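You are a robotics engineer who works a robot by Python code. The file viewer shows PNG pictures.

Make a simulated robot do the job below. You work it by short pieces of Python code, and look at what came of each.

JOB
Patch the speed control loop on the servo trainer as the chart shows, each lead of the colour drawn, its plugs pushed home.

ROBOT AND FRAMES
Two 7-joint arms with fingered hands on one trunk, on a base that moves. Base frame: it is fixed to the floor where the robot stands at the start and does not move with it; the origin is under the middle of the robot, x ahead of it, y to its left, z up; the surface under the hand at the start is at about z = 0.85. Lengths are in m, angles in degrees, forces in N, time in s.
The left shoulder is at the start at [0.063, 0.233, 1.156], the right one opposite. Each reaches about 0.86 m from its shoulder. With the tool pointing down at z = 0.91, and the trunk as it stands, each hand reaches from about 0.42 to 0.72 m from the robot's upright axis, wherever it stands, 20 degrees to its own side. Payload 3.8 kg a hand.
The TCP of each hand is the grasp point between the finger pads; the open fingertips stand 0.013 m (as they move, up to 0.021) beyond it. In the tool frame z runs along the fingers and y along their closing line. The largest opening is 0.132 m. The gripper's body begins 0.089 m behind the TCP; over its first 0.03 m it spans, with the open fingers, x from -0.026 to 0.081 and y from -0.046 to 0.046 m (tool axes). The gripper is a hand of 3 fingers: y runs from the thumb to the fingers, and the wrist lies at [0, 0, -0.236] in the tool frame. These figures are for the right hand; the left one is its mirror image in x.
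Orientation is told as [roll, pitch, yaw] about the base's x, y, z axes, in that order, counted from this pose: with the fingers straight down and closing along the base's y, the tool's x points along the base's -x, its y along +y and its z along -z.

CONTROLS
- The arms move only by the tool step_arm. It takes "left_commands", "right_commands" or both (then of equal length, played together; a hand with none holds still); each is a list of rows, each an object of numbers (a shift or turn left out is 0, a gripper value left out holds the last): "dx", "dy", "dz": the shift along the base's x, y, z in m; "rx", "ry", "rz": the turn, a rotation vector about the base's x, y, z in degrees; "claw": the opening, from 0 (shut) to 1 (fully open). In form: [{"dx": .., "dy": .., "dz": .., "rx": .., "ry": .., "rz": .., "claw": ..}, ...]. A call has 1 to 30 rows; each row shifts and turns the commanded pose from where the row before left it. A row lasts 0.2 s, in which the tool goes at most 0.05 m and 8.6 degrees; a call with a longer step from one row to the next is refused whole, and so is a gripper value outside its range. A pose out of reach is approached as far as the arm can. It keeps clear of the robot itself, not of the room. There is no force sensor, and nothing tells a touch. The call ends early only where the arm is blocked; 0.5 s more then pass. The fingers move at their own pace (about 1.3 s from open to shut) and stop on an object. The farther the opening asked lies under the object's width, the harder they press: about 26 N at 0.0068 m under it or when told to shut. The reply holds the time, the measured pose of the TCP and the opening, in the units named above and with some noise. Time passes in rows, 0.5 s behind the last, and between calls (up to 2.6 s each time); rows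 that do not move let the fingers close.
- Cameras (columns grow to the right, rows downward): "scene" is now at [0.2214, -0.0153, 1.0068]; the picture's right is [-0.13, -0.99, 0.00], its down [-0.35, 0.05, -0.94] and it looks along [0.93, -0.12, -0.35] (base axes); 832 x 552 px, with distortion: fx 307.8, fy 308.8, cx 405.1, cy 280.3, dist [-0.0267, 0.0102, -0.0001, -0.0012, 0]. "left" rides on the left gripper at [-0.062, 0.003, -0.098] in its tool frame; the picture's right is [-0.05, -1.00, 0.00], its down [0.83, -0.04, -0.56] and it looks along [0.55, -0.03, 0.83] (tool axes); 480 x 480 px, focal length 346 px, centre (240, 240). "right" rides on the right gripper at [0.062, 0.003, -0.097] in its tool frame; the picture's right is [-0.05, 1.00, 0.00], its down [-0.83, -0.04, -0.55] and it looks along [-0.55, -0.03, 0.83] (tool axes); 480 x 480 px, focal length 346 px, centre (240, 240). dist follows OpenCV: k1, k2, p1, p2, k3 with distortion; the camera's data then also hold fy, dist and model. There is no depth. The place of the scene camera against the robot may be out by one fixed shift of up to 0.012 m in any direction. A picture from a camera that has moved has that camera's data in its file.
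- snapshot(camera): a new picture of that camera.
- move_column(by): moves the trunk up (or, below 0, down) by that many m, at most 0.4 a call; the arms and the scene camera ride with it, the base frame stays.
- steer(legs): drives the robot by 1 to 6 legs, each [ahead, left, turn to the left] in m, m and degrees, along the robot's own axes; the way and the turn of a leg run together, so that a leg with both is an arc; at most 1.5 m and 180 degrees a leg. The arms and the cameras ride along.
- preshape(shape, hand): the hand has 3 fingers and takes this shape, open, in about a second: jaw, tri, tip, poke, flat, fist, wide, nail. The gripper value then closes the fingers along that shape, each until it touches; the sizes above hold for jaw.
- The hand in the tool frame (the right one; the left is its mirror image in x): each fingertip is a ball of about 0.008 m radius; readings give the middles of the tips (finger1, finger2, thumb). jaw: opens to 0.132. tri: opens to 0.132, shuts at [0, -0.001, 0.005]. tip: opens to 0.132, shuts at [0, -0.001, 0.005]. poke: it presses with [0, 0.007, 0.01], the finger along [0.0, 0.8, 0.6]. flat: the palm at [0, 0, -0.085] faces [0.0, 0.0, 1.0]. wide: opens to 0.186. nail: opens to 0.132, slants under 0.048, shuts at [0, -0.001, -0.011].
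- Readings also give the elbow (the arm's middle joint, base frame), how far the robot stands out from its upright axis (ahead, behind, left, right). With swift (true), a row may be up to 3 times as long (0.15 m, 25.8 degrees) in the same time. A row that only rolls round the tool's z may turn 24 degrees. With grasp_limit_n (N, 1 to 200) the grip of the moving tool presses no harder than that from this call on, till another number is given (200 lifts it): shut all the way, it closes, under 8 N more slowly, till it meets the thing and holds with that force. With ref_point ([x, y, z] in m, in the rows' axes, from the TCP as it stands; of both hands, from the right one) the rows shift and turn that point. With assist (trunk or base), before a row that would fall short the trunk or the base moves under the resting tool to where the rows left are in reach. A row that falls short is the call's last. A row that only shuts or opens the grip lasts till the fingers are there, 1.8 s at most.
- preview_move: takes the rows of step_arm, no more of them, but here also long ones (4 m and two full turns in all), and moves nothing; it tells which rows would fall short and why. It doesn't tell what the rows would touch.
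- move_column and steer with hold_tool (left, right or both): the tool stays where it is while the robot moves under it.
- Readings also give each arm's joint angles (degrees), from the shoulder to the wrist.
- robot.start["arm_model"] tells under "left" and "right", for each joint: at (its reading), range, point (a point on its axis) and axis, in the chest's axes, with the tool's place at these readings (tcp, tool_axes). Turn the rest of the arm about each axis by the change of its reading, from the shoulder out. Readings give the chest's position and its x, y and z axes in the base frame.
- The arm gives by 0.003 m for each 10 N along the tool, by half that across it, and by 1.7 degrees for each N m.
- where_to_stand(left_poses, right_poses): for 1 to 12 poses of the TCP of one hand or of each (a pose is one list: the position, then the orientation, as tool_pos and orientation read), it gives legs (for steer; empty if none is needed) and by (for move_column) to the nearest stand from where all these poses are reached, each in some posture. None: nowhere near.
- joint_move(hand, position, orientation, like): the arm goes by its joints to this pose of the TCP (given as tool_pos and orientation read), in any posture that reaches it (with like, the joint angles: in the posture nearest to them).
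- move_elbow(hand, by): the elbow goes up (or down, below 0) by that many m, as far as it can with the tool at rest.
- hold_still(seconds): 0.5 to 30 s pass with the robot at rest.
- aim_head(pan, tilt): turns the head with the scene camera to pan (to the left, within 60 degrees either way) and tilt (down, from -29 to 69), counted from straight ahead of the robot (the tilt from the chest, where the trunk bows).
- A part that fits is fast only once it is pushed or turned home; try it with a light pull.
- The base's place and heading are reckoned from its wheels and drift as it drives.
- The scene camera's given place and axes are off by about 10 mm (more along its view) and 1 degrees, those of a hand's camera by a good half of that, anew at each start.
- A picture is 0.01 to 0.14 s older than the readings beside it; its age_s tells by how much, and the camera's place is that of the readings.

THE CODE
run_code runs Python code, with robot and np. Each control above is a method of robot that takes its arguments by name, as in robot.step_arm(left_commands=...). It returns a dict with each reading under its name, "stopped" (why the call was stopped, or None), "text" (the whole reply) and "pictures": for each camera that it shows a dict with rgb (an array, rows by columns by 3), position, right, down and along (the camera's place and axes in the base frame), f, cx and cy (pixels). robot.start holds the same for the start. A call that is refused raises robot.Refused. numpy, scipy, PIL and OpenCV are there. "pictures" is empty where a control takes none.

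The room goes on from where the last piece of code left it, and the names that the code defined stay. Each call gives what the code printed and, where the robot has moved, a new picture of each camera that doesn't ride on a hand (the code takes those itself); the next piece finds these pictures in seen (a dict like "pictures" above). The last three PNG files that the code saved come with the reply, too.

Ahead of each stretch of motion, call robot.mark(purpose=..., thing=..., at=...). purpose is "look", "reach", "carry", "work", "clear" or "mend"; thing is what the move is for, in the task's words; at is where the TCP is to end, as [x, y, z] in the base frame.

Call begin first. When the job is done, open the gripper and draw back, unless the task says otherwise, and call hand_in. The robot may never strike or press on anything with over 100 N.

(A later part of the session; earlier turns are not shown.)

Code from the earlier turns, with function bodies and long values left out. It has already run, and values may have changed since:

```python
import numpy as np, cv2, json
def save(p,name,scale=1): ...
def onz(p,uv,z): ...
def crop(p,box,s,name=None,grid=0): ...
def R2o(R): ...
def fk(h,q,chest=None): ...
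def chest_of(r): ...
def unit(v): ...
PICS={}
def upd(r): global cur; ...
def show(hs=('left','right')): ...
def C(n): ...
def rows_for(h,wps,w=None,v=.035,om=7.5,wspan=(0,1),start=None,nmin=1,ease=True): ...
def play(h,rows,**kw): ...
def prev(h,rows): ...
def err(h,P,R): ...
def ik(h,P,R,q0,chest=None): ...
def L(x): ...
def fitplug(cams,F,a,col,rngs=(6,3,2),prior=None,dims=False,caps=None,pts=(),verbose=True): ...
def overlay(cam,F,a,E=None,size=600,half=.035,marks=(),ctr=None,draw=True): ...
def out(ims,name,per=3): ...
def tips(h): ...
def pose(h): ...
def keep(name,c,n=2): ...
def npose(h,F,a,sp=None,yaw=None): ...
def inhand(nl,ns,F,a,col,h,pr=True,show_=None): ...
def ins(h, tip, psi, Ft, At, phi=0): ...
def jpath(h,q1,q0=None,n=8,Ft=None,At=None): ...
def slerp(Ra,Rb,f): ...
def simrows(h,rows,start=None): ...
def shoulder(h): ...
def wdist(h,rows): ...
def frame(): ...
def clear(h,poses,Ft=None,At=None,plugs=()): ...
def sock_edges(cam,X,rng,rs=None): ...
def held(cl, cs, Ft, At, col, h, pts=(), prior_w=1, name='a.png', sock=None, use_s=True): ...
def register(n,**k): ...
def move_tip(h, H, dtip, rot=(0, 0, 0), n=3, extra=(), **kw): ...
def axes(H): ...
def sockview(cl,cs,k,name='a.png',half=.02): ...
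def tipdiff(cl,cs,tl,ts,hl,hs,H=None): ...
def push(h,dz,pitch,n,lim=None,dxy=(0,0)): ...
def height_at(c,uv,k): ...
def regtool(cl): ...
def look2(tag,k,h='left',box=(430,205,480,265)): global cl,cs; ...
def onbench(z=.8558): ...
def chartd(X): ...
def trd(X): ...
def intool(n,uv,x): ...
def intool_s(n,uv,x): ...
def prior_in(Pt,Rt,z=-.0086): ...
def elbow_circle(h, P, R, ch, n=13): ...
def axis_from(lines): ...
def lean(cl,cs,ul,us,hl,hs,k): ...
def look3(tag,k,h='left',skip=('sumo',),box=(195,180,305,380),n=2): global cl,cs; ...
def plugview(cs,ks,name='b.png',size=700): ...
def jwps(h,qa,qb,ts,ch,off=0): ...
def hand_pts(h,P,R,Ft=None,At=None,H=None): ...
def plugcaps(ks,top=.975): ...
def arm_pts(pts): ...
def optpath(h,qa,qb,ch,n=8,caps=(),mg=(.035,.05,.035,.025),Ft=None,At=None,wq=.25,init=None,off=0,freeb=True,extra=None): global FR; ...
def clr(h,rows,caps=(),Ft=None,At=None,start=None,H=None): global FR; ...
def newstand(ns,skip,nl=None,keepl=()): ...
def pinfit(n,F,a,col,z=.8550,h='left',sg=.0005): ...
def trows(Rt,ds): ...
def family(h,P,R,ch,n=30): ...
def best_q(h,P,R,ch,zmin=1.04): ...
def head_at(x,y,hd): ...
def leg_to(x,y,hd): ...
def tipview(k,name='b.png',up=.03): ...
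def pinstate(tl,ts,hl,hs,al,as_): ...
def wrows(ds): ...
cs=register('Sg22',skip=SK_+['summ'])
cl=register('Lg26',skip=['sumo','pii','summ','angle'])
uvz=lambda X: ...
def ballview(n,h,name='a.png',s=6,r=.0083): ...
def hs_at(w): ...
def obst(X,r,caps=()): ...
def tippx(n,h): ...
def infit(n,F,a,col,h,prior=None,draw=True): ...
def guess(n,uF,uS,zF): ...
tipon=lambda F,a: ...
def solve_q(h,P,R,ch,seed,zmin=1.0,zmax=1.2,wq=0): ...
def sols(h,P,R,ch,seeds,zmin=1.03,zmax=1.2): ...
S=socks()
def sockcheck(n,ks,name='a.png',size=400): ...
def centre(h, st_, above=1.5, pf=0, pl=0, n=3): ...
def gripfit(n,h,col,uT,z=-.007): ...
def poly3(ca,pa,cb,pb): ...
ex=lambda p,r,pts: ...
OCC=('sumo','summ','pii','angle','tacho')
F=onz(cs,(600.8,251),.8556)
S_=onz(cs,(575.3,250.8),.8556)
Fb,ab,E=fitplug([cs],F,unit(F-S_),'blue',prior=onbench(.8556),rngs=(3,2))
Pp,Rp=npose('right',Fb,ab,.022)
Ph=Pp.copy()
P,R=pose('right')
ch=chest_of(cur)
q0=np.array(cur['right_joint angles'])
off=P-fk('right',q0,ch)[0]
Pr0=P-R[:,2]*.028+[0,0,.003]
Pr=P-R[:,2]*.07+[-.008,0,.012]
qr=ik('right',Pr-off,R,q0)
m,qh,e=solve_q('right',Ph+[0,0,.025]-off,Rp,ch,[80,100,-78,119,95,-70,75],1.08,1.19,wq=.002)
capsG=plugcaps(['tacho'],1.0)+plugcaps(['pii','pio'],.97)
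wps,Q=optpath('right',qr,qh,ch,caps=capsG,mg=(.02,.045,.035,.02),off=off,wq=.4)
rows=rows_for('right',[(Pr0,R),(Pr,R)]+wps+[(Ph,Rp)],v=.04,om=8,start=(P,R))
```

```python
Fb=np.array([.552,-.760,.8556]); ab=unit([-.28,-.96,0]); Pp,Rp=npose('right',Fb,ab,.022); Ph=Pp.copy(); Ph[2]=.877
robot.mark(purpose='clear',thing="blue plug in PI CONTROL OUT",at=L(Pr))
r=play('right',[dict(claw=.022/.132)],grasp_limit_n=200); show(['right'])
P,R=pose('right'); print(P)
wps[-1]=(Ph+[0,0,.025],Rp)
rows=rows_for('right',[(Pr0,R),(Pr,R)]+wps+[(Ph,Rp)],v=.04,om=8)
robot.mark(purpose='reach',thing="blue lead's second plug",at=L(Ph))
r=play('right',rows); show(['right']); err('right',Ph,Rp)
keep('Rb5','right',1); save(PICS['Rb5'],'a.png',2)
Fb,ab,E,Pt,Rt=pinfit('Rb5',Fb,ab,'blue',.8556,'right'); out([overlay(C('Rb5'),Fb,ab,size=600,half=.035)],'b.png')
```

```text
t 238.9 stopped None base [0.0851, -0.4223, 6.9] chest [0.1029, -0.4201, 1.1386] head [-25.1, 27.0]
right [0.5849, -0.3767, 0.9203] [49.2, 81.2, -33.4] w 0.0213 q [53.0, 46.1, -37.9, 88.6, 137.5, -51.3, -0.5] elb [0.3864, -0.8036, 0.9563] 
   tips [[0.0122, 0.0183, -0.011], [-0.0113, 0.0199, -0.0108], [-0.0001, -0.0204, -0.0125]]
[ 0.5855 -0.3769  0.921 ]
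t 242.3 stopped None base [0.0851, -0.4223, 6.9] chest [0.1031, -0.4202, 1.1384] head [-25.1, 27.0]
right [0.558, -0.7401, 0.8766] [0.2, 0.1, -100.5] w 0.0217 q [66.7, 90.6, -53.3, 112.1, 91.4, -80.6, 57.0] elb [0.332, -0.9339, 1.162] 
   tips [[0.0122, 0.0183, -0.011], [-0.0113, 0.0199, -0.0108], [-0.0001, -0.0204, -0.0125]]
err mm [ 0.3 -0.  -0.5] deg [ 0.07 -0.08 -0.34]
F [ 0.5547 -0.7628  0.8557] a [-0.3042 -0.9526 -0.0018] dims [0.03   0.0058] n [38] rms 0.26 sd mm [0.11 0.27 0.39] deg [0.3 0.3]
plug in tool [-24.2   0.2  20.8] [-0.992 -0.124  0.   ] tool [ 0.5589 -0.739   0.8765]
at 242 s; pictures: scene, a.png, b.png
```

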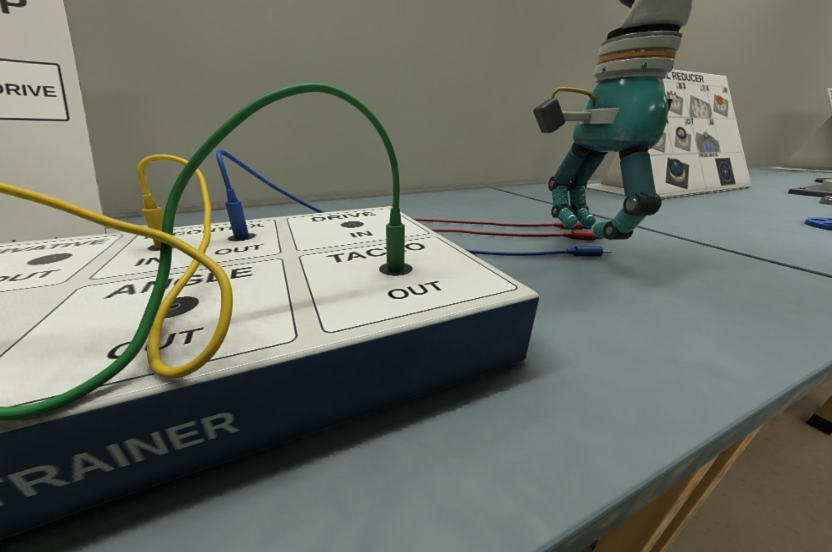

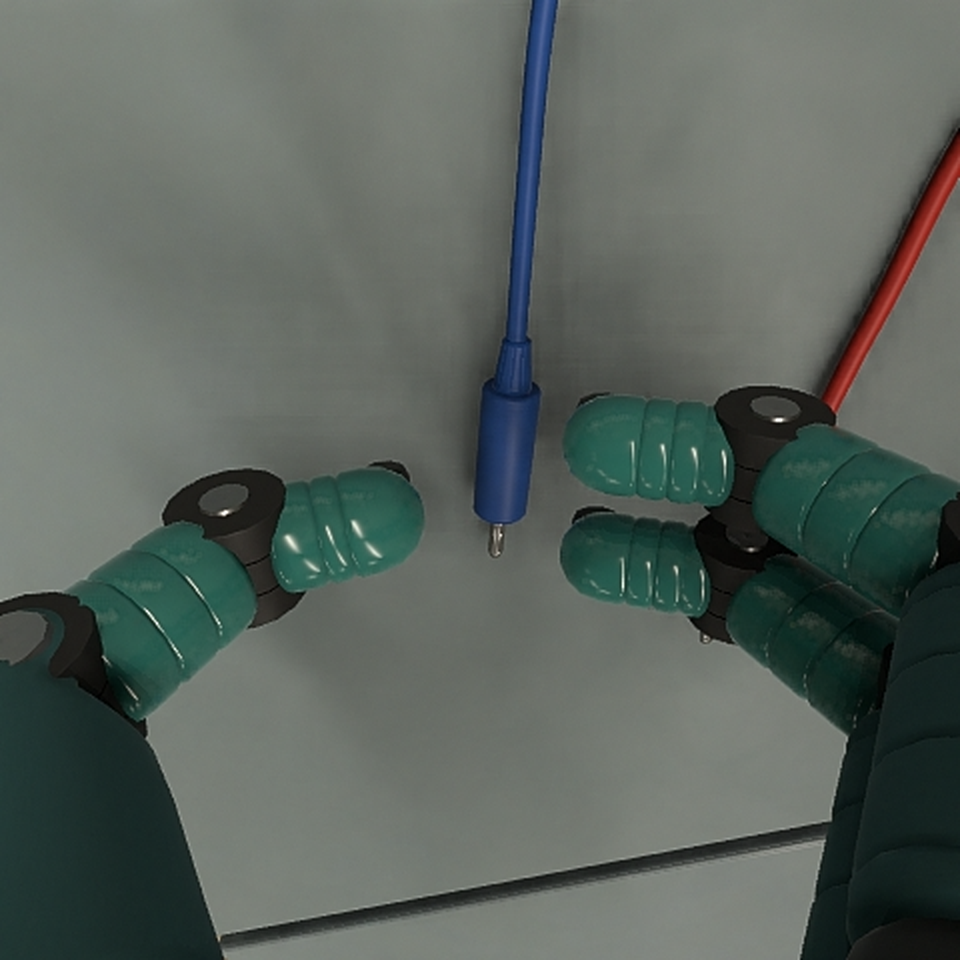

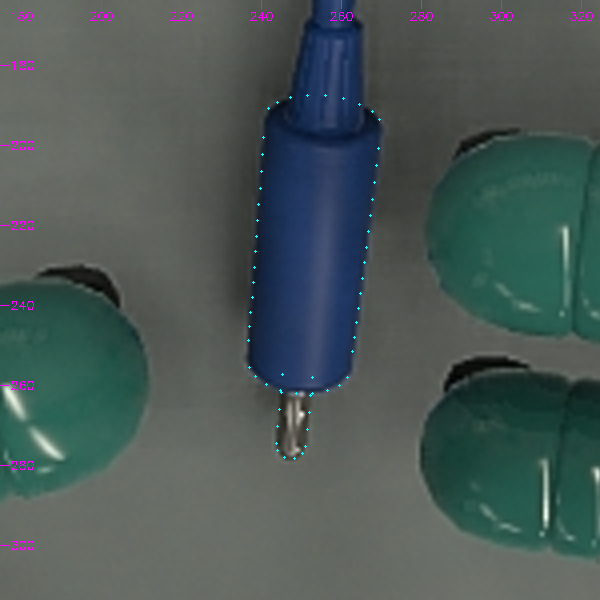

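```python
robot.mark(purpose='reach',thing="blue lead's second plug",at=L(Pt+Rt@[-.0026,.003,.029]))
r=play('right',trows(Rt,[(-1.6,2,10),(-1,1,9),(0,0,6.5),(0,0,4.1)])); show(['right'])
keep('Rb6','right',1); Fb,ab,E,Pt,Rt=pinfit('Rb6',Fb,ab,'blue',.8556,'right'); f=Rt.T@(Fb-Pt)*1e3
if -23.5<f[0]<-20 and -5<f[1]<0 and f[2]<-6:
    r=play('right',[dict(claw=0)],grasp_limit_n=5); show(['right'])
    robot.mark(purpose='carry',thing="blue lead's second plug",at=L(Pt+[0,0,.016]))
    r=play('right',[dict(dz=.008),dict(dz=.008,dy=.002)]); show(['right'])
keep('Rb7','right',1); crop(C('Rb7'),(195,185,305,340),6,'a.png',10);
```

```text
t 243.4 stopped None base [0.0851, -0.4223, 6.9] chest [0.103, -0.4201, 1.1384] head [-25.1, 27.0]
right [0.5608, -0.7431, 0.8473] [0.1, 0.1, -100.5] w 0.0215 q [64.0, 88.8, -54.6, 110.6, 88.5, -77.7, 56.5] elb [0.3349, -0.9334, 1.1477] 
   tips [[0.0122, 0.0183, -0.011], [-0.0113, 0.0199, -0.0108], [-0.0001, -0.0204, -0.0125]]
F [ 0.5556 -0.7625  0.856 ] a [-0.3042 -0.9526 -0.0015] dims [0.03   0.0058] n [33] rms 0.28 sd mm [0.1  0.29 0.34] deg [0.3 0.3]
plug in tool [-21.8  -2.3  -8.5] [-0.992 -0.127  0.001] tool [ 0.5618 -0.7415  0.8475]
t 244.9 stopped None base [0.0851, -0.4223, 6.9] chest [0.103, -0.4201, 1.1384] head [-25.1, 27.0]
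right [0.5608, -0.7433, 0.8475] [0.1, 0.2, -100.5] w 0.0078 q [64.0, 88.8, -54.6, 110.6, 88.6, -77.6, 56.5] elb [0.3371, -0.9325, 1.1469] 
   tips [[0.0118, 0.0107, -0.0111], [-0.0124, 0.0098, -0.011], [0.0001, -0.0139, -0.0123]]
t 245.8 stopped None base [0.0851, -0.4223, 6.9] chest [0.103, -0.4201, 1.1384] head [-25.1, 27.0]
right [0.5616, -0.7415, 0.8639] [0.2, 0.1, -100.5] w 0.0077 q [65.2, 89.7, -53.5, 111.4, 90.0, -79.4, 56.7] elb [0.3364, -0.9315, 1.1513] 
   tips [[0.0118, 0.0107, -0.0111], [-0.0124, 0.0098, -0.011], [0.0001, -0.0139, -0.0123]]
at 246 s; pictures: scene, a.png
```

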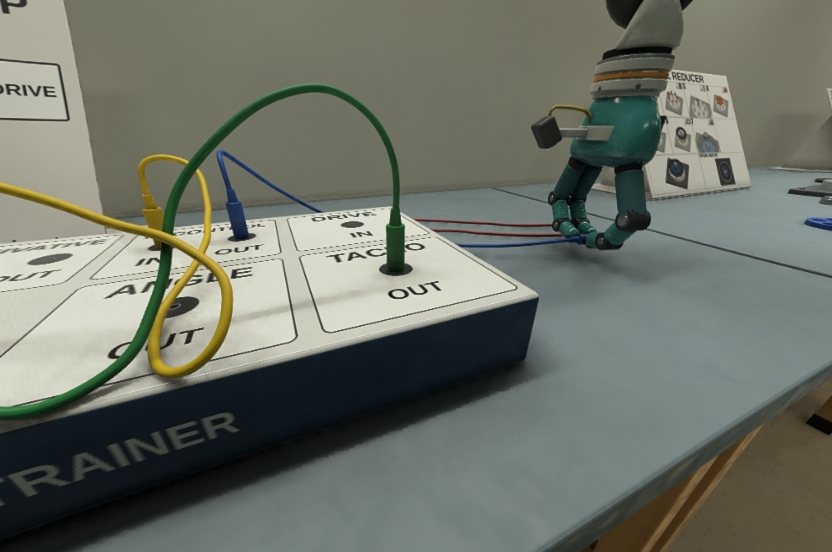

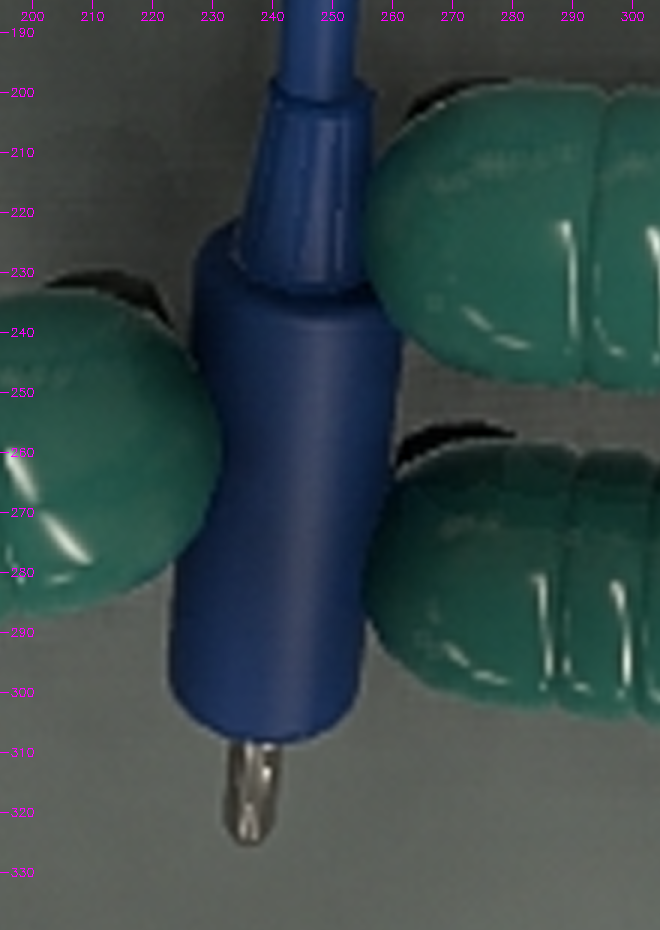

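```python
FtR,AtR,im=gripfit('Rb7','right','blue',(236.5,321))
FtR=np.array([-.0230,-.0042,-.0075]); AtR=unit([-.992,-.125,0])
capsG=plugcaps(['tacho'],1.0)+plugcaps(['pii','pio'],.97)
P,R=pose('right'); ch=chest_of(cur); q0=np.array(cur['right_joint angles']); off=P-fk('right',q0,ch)[0]; print(off)
Pf,Rf=ins('right',S['drive']+[0,0,.018],88,FtR,AtR,2)
Pu=Pf-Rf[:,2]*.015+[0.002,0,.014]
for psi in(80,88,96):
    p_,r_=ins('right',S['drive']+[0,0,-.0137],psi,FtR,AtR,5.5); print(psi,sols('right',p_,r_,ch,[[50,50,-40,90,137,-50,0]],zmin=.9))
m,qu,e=solve_q('right',Pu-off,Rf,ch,[50,60,-40,90,140,-45,0],1.0,1.16); print(m,qu.round(),e)
P1=P+[.003,.02,.045]; q1=ik('right',P1-off,R,q0)
ex=lambda p,r,pts:[max(0,min(.975,.909+(p[1]+.72)*.6)-p[2])*300]
wps,Q=optpath('right',q1,qu,ch,caps=capsG,Ft=FtR,At=AtR,mg=(.028,.04,.035,.025),off=off,wq=.3,extra=ex)
rows=rows_for('right',[(P1,R)]+wps+[(Pf,Rf)],v=.03,om=7)
clr('right',rows,capsG,FtR,AtR,H=hs_at(.006)); prev('right',rows)
```

```text
grip F [-21.3  -4.5 -10. ] a [-0.991 -0.135 -0.006]
[ 0.0007  0.0011 -0.001 ]
80  39 [ 33  48 -16 101 124 -46  10] [ 0.3  -0.86  0.92]
88  39 [ 37  44 -14  94 124 -60   7] [ 0.32 -0.83  0.91]
96  39 [ 42  41 -12  86 124 -72   5] [ 0.34 -0.81  0.91]
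10.878620362711615 [ 43.  62. -30.  97. 153. -49.  -7.] [ 0.3423 -0.8897  0.9953]
[ 67.  91. -45. 111. 101. -79.  53.] [ 0.569 -0.695  0.924] elb [ 0.33 -0.93  1.16]
[ 62.  91. -40. 109. 109. -73.  47.] [ 0.575 -0.669  0.94 ] elb [ 0.33 -0.94  1.16]
[ 57.  91. -35. 107. 118. -67.  40.] [ 0.58  -0.643  0.955] elb [ 0.32 -0.94  1.15]
[ 52.  89. -31. 106. 126. -62.  32.] [ 0.585 -0.617  0.971] elb [ 0.32 -0.94  1.14]
[ 49.  84. -29. 104. 133. -57.  25.] [ 0.59  -0.584  0.975] elb [ 0.32 -0.94  1.11]
[ 46.  78. -28. 103. 139. -53.  16.] [ 0.594 -0.552  0.975] elb [ 0.33 -0.93  1.08]
[ 44.  70. -27. 100. 145. -51.   6.] [ 0.597 -0.519  0.975] elb [ 0.33 -0.91  1.03]
[ 42.  61. -27.  96. 150. -50.  -5.] [ 0.599 -0.487  0.968] elb [ 0.34 -0.89  0.99]
clear trainer/bench/chart/plugs
 [[133 140 146 136 127 119 112 109 102  86  70  54  43  41  35  25  17]
 [ 31  57  67  73  79  84  90  97 100  99  96  94  91  89  84  74  66]
 [439 432 431 432 432 426 414 403 389 373 356 338 321 303 281 262 254]
 [173 163 161 162 164 163 151 141 129 115 102  91  80  69  57  48  45]]
17 rows: every row is in reach
right fingertips at the last pose, as now bent (base frame): [[0.607, -0.483, 0.968], [0.609, -0.484, 0.944], [0.584, -0.485, 0.953]]
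at 246 s; pictures: scene
```

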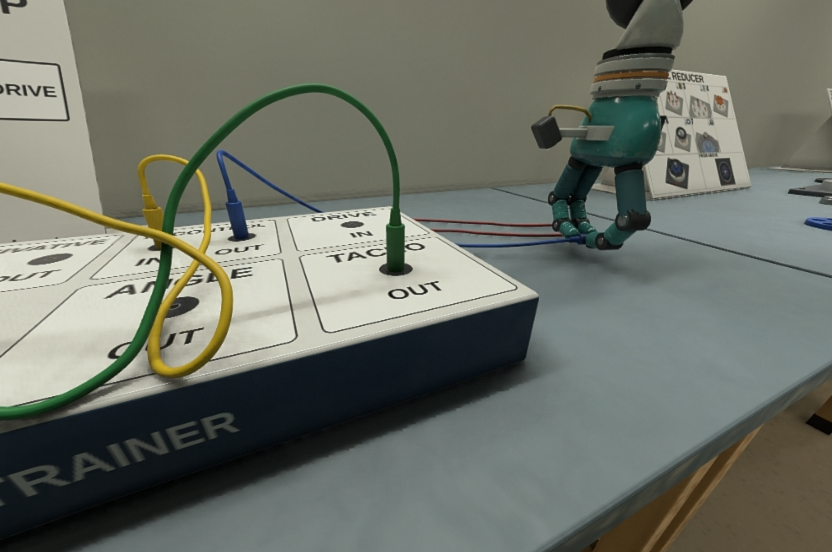

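```python
robot.mark(purpose='carry',thing="blue lead's second plug to DRIVE IN",at=L(Pf))
r=play('right',[dict(claw=0)]+rows[:12],grasp_limit_n=10); show(['right'])
keep('Rb8','right',1); save(PICS['Rb8'],'a.png',2)
```

```text
t 248.8 stopped None base [0.0851, -0.4223, 6.9] chest [0.1037, -0.4194, 1.138] head [-25.1, 27.0]
right [0.595, -0.5541, 0.9742] [8.3, 64.9, -83.8] w 0.0056 q [50.1, 81.2, -34.7, 102.6, 143.6, -51.1, 12.7] elb [0.3353, -0.9303, 1.095] 
   tips [[0.0118, 0.01, -0.0112], [-0.0125, 0.0087, -0.0101], [0.0011, -0.0136, -0.012]]
at 249 s; pictures: scene, a.png
```

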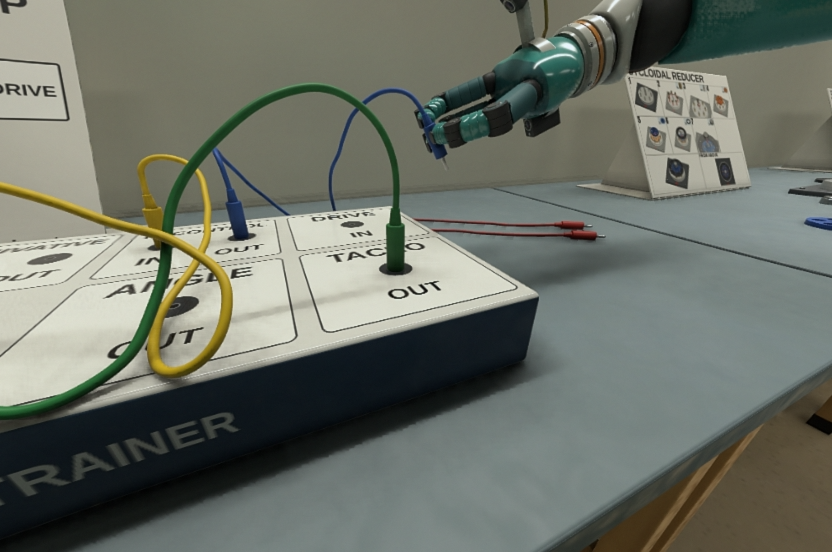

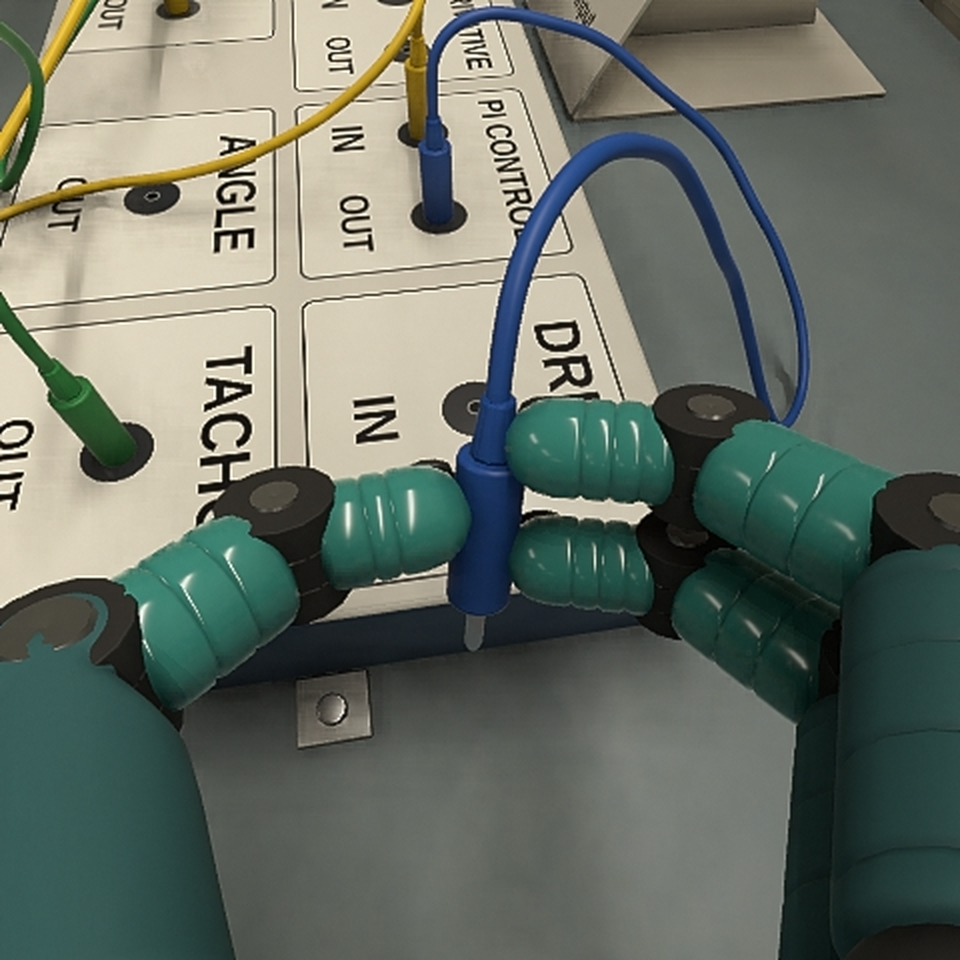

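```python
prev('right',rows[12:])
r=play('right',rows[12:]); show(['right']); err('right',Pf,Rf)
OCC=('sumo','summ','pii','angle','tacho','pio')
look3('d1','drive','right',skip=OCC,box=(195,200,305,400))
tipview('drive')
```

```text
5 rows: every row is in reach
right fingertips at the last pose, as now bent (base frame): [[0.606, -0.483, 0.967], [0.608, -0.484, 0.944], [0.585, -0.484, 0.953]]
t 250.7 stopped None base [0.0851, -0.4223, 6.9] chest [0.1031, -0.4198, 1.1386] head [-25.1, 27.0]
right [0.599, -0.4724, 0.9525] [74.1, 82.6, -17.8] w 0.0056 q [39.9, 53.1, -22.2, 95.4, 139.7, -52.2, 0.7] elb [0.3373, -0.8629, 0.9518] 
   tips [[0.0118, 0.01, -0.0112], [-0.0125, 0.0087, -0.0101], [0.0011, -0.0136, -0.012]]
err mm [ 1.4  0.7 -1.4] deg [-0.14 -0.03  0.01]
tool [ 0.6002 -0.4706  0.9531] pitch 2.11 roll 7.19
hole px [229.1 350.6] [352.1 224.5] home shoulder px [349.7 193. ]
hole px [229.1 350.6]
hole px [352.1 224.5]
at 251 s; pictures: scene, a.png, b.png
```

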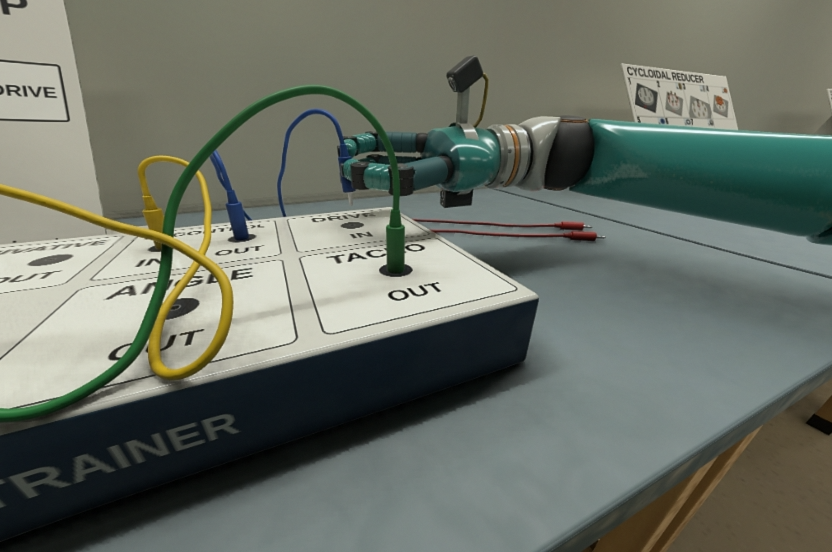

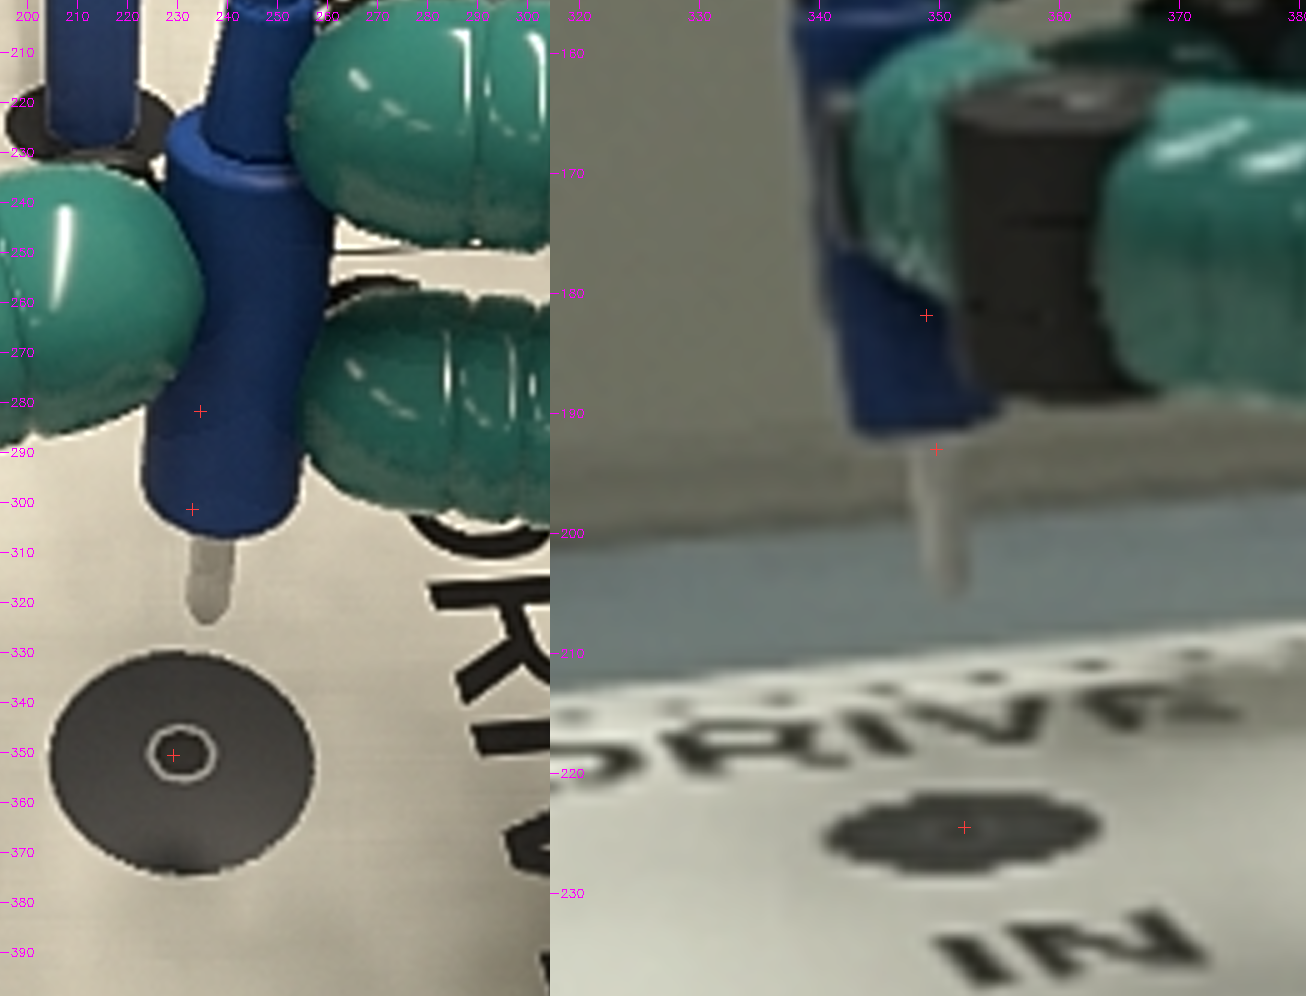

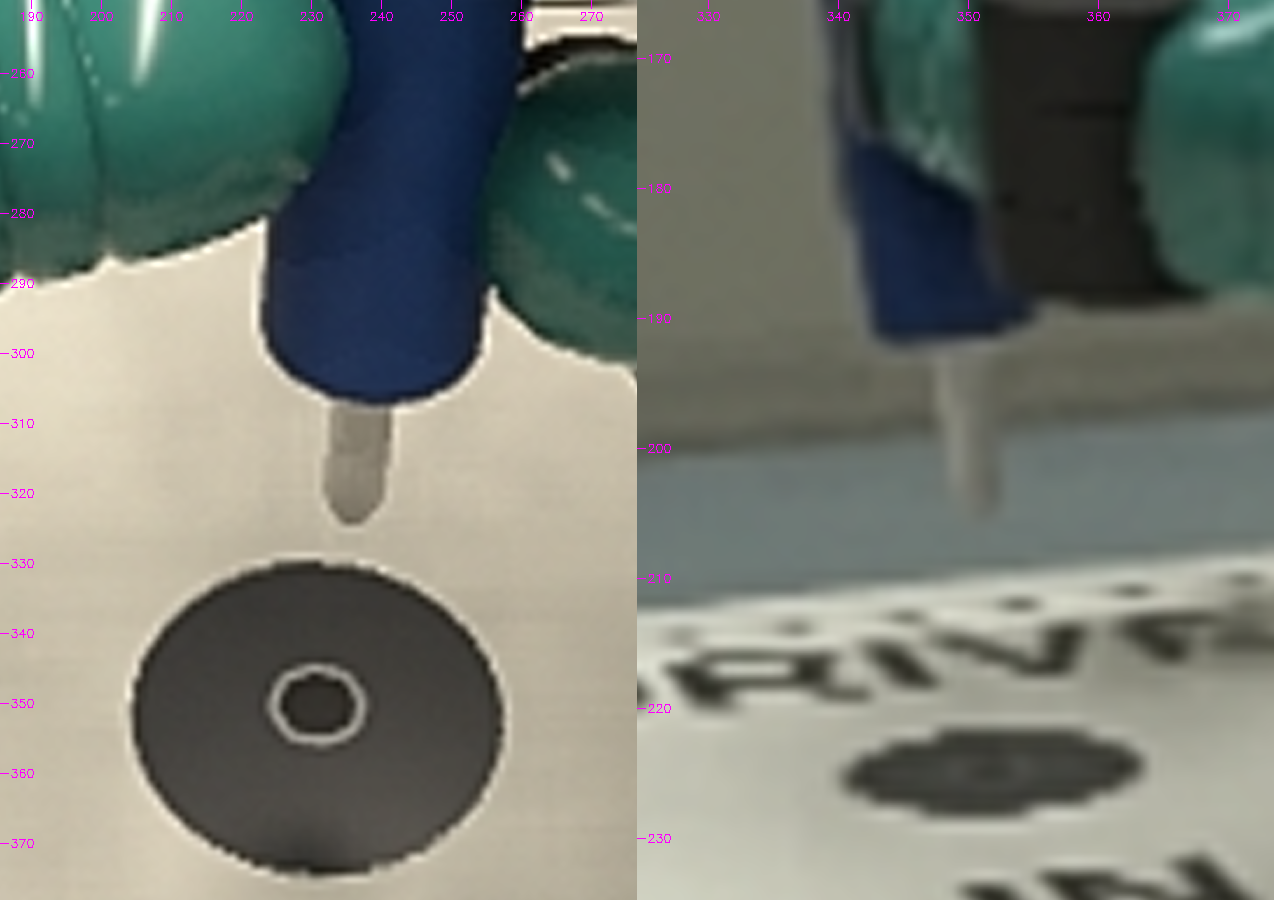

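```python
st_=pinstate((236.4,320.2),(350.6,203.7),(231,350.1),(352,224.6),(245.3,230),(344.6,157)); fw,sd=st_['fw'],st_['sd']
robot.mark(purpose='carry',thing="blue lead's second plug into DRIVE IN",at=L(st_['P']-st_['d']))
pf=np.clip(-2.5-np.degrees(np.arcsin(st_['a']@fw)),-1,1.2); pl=np.clip(-np.degrees(np.arcsin(st_['a']@sd)),-2,2); print(pf,pl)
centre('right',st_,2.0,pf,pl)
look3('d2','drive','right',skip=OCC,box=(195,200,305,400))
tipview('drive',up=.015)
```

```text
tip-hole mm [ 1.14 -0.42 18.18] res [ 0.1 -0.4  0.1  0.1] hole vs model [ 597.  -480.2  898.6]
tip: fwd -0.38 left -1.15 up 18.18 mm | pin points fwd -3.1 left 0.5 deg | hand pitch 2.1 roll 7.2
in tool: tip [-34.5  -6.1  -8.9] a [-0.991 -0.134 -0.017] axis at x=0 [ 0.  -1.4 -8.3] F dist 22.8
0.5821388755374683 -0.48769717847445954
pin after [-0.002 -0.044 -0.999]
t 251.7 stopped None base [0.0851, -0.4223, 6.9] chest [0.1031, -0.4197, 1.1386] head [-25.1, 27.0]
right [0.5968, -0.4711, 0.9374] [79.8, 82.5, -12.0] w 0.0057 q [38.8, 51.2, -22.0, 93.7, 139.5, -53.3, -1.9] elb [0.3281, -0.8582, 0.9421] 
   tips [[0.0118, 0.01, -0.0112], [-0.0125, 0.0087, -0.0101], [0.0011, -0.0136, -0.012]]
tool [ 0.5986 -0.4704  0.937 ] pitch 1.28 roll 7.44
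hole px [234.5 327. ] [352.1 224.4] home shoulder px [349.7 192.9]
hole px [234.5 327. ]
hole px [352.1 224.4]
at 252 s; pictures: scene, a.png, b.png
```

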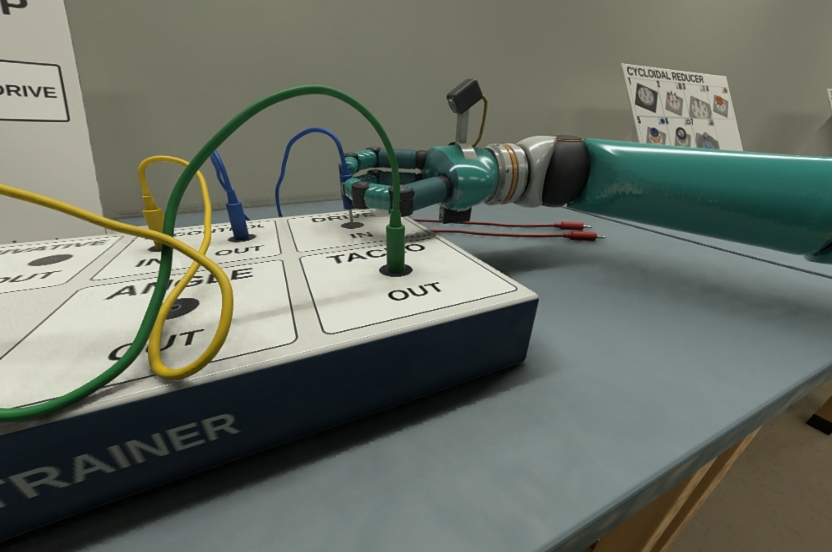

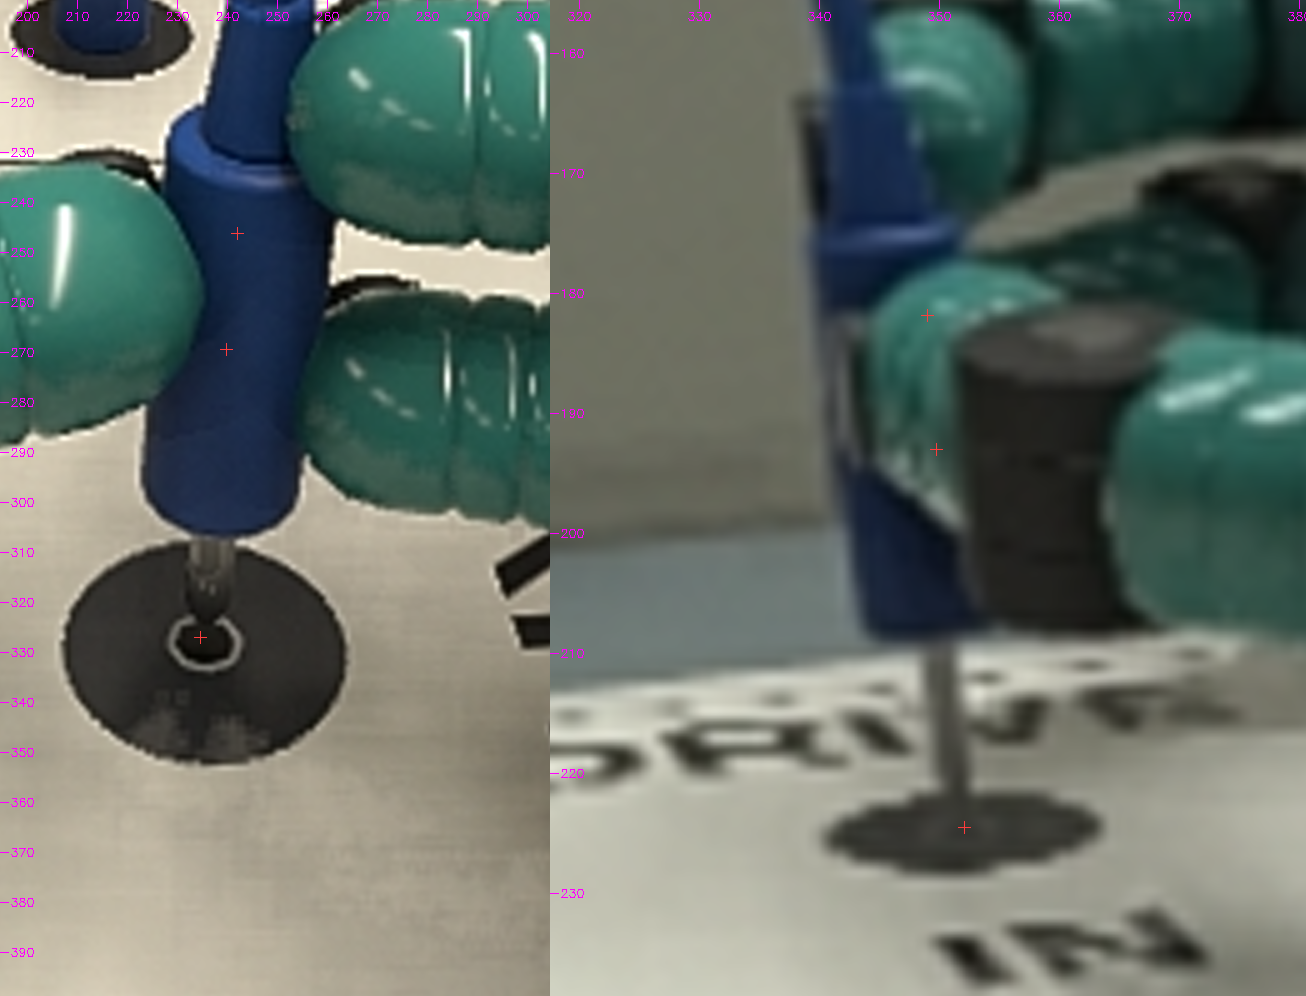

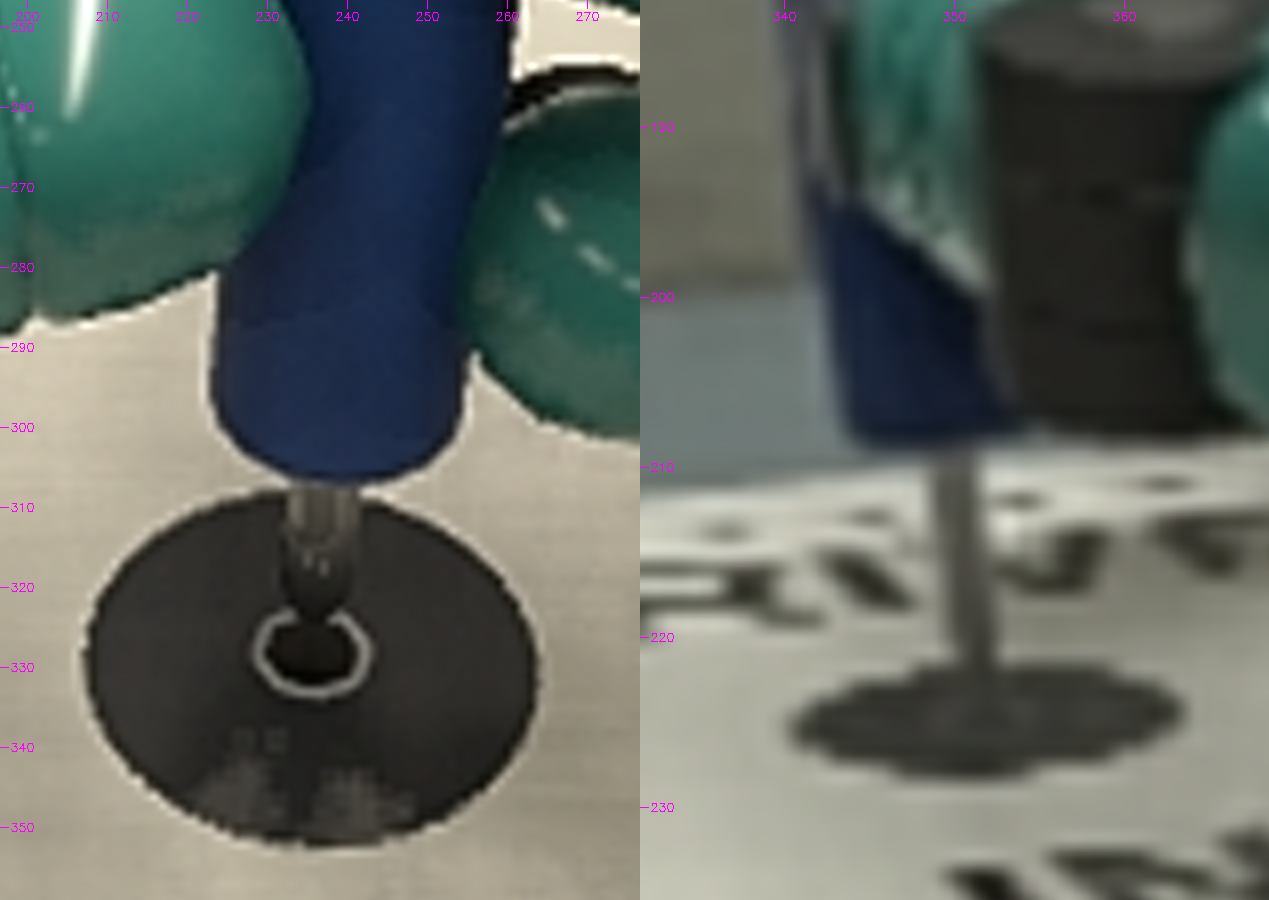

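```python
st_=pinstate((236.4,320.2),(351.1,220.6),(235.7,328.1),(352,224.6),(245.3,230),(345.8,175)); fw,sd=st_['fw'],st_['sd']
d=st_['d']; df,dl=d@fw*1e3,d@sd*1e3
if abs(df)<1.2 and abs(dl)<1.2:
    robot.mark(purpose='work',thing="push the blue plug home in DRIVE IN",at=[.598,-.472,.920])
    r=play('right',wrows([(-df,-dl,1.6),(0,0,2),(-.3,0,2.2)])); show(['right'])
    look3('d3','drive','right',skip=OCC,box=(195,200,305,400))
```

```text
tip-hole mm [0.03 0.57 2.3 ] res [ 0. -0.  0.  0.] hole vs model [ 596.7 -480.5  898.4]
tip: fwd 0.57 left -0.01 up 2.30 mm | pin points fwd -2.3 left 0.2 deg | hand pitch 1.3 roll 7.4
in tool: tip [-34.3  -6.   -8.8] a [-0.991 -0.134 -0.018] axis at x=0 [ 0.  -1.4 -8.2] F dist 22.6
t 252.6 stopped None base [0.0851, -0.4223, 6.9] chest [0.103, -0.4197, 1.1387] head [-25.1, 27.0]
right [0.5974, -0.4733, 0.9322] [79.9, 82.5, -12.0] w 0.0056 q [38.5, 50.7, -22.0, 93.1, 139.4, -53.8, -2.7] elb [0.3271, -0.8568, 0.9389] 
   tips [[0.0118, 0.01, -0.0112], [-0.0125, 0.0087, -0.0101], [0.0011, -0.0136, -0.012]]
tool [ 0.5988 -0.4708  0.9317] pitch 1.32 roll 7.48
hole px [234.8 317.1] [352.1 224.5] home shoulder px [349.7 193. ]
at 253 s; pictures: scene, a.png
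```

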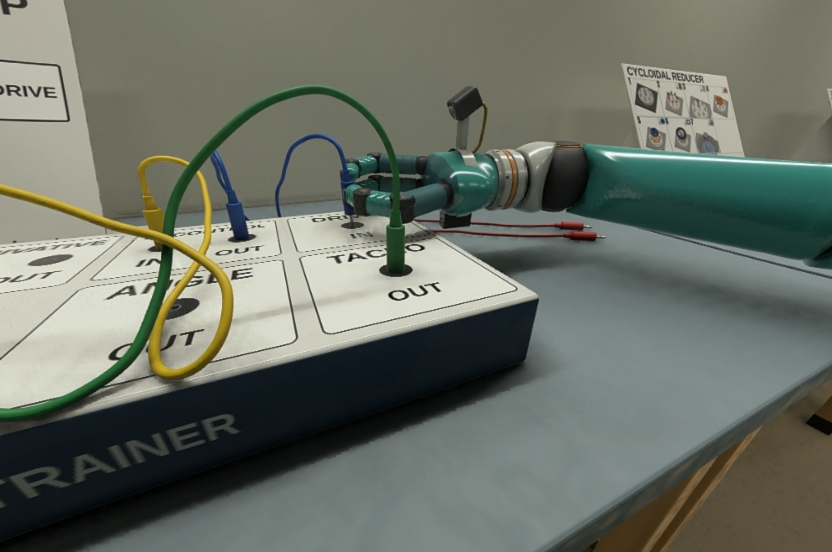

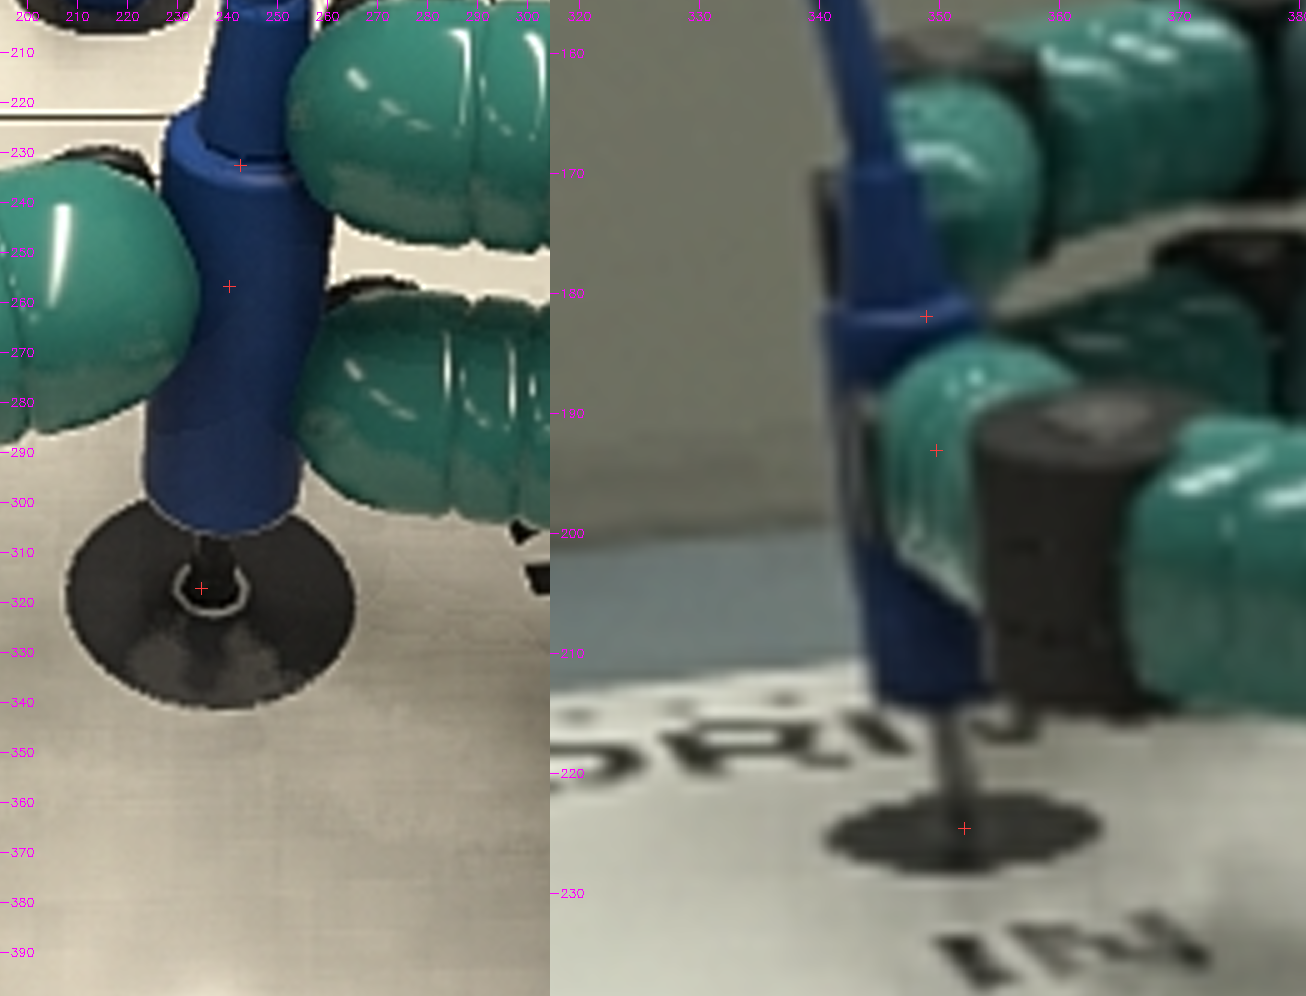

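```python
push('right',.008,2,3,10,tuple(-fw[:2]*.0011))
look3('d4','drive','right',skip=OCC,box=(195,190,305,390))
P4=regtool(cl)[0]
if abs(P4[2]-.9258)<.002:
    push('right',.0088,1.3,3,10)
    look3('d5','drive','right',skip=OCC,box=(195,180,305,380))
    plugview(cs,['drive','pio'])
```

```text
t 253.5 stopped None base [0.0851, -0.4223, 6.9] chest [0.1026, -0.4197, 1.1387] head [-25.1, 27.0]
right [0.5967, -0.475, 0.9269] [65.1, 82.0, -26.6] w 0.0053 q [38.9, 51.6, -22.9, 93.1, 138.1, -53.5, -1.7] elb [0.3311, -0.859, 0.9452] 
   tips [[0.0118, 0.01, -0.0112], [-0.0125, 0.0087, -0.0101], [0.0011, -0.0136, -0.012]]
tool [ 0.5991 -0.4729  0.926 ] pitch 3.46 roll 7.41
hole px [234.9 301.3] [352.  224.7] home shoulder px [349.7 193.2]
t 254.4 stopped None base [0.0851, -0.4223, 6.9] chest [0.1014, -0.4204, 1.1387] head [-25.1, 27.0]
right [0.5972, -0.4735, 0.9197] [59.5, 81.0, -32.0] w 0.0053 q [39.0, 51.8, -23.4, 93.0, 137.2, -53.4, -1.8] elb [0.3311, -0.859, 0.9452] 
   tips [[0.0118, 0.01, -0.0112], [-0.0125, 0.0087, -0.0101], [0.0011, -0.0136, -0.012]]
tool [ 0.5988 -0.4726  0.9184] pitch 4.49 roll 7.78
hole px [236.6 287.5] [352.  224.6] home shoulder px [349.7 193.2]
at 254 s; pictures: scene, a.png, b.png
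```

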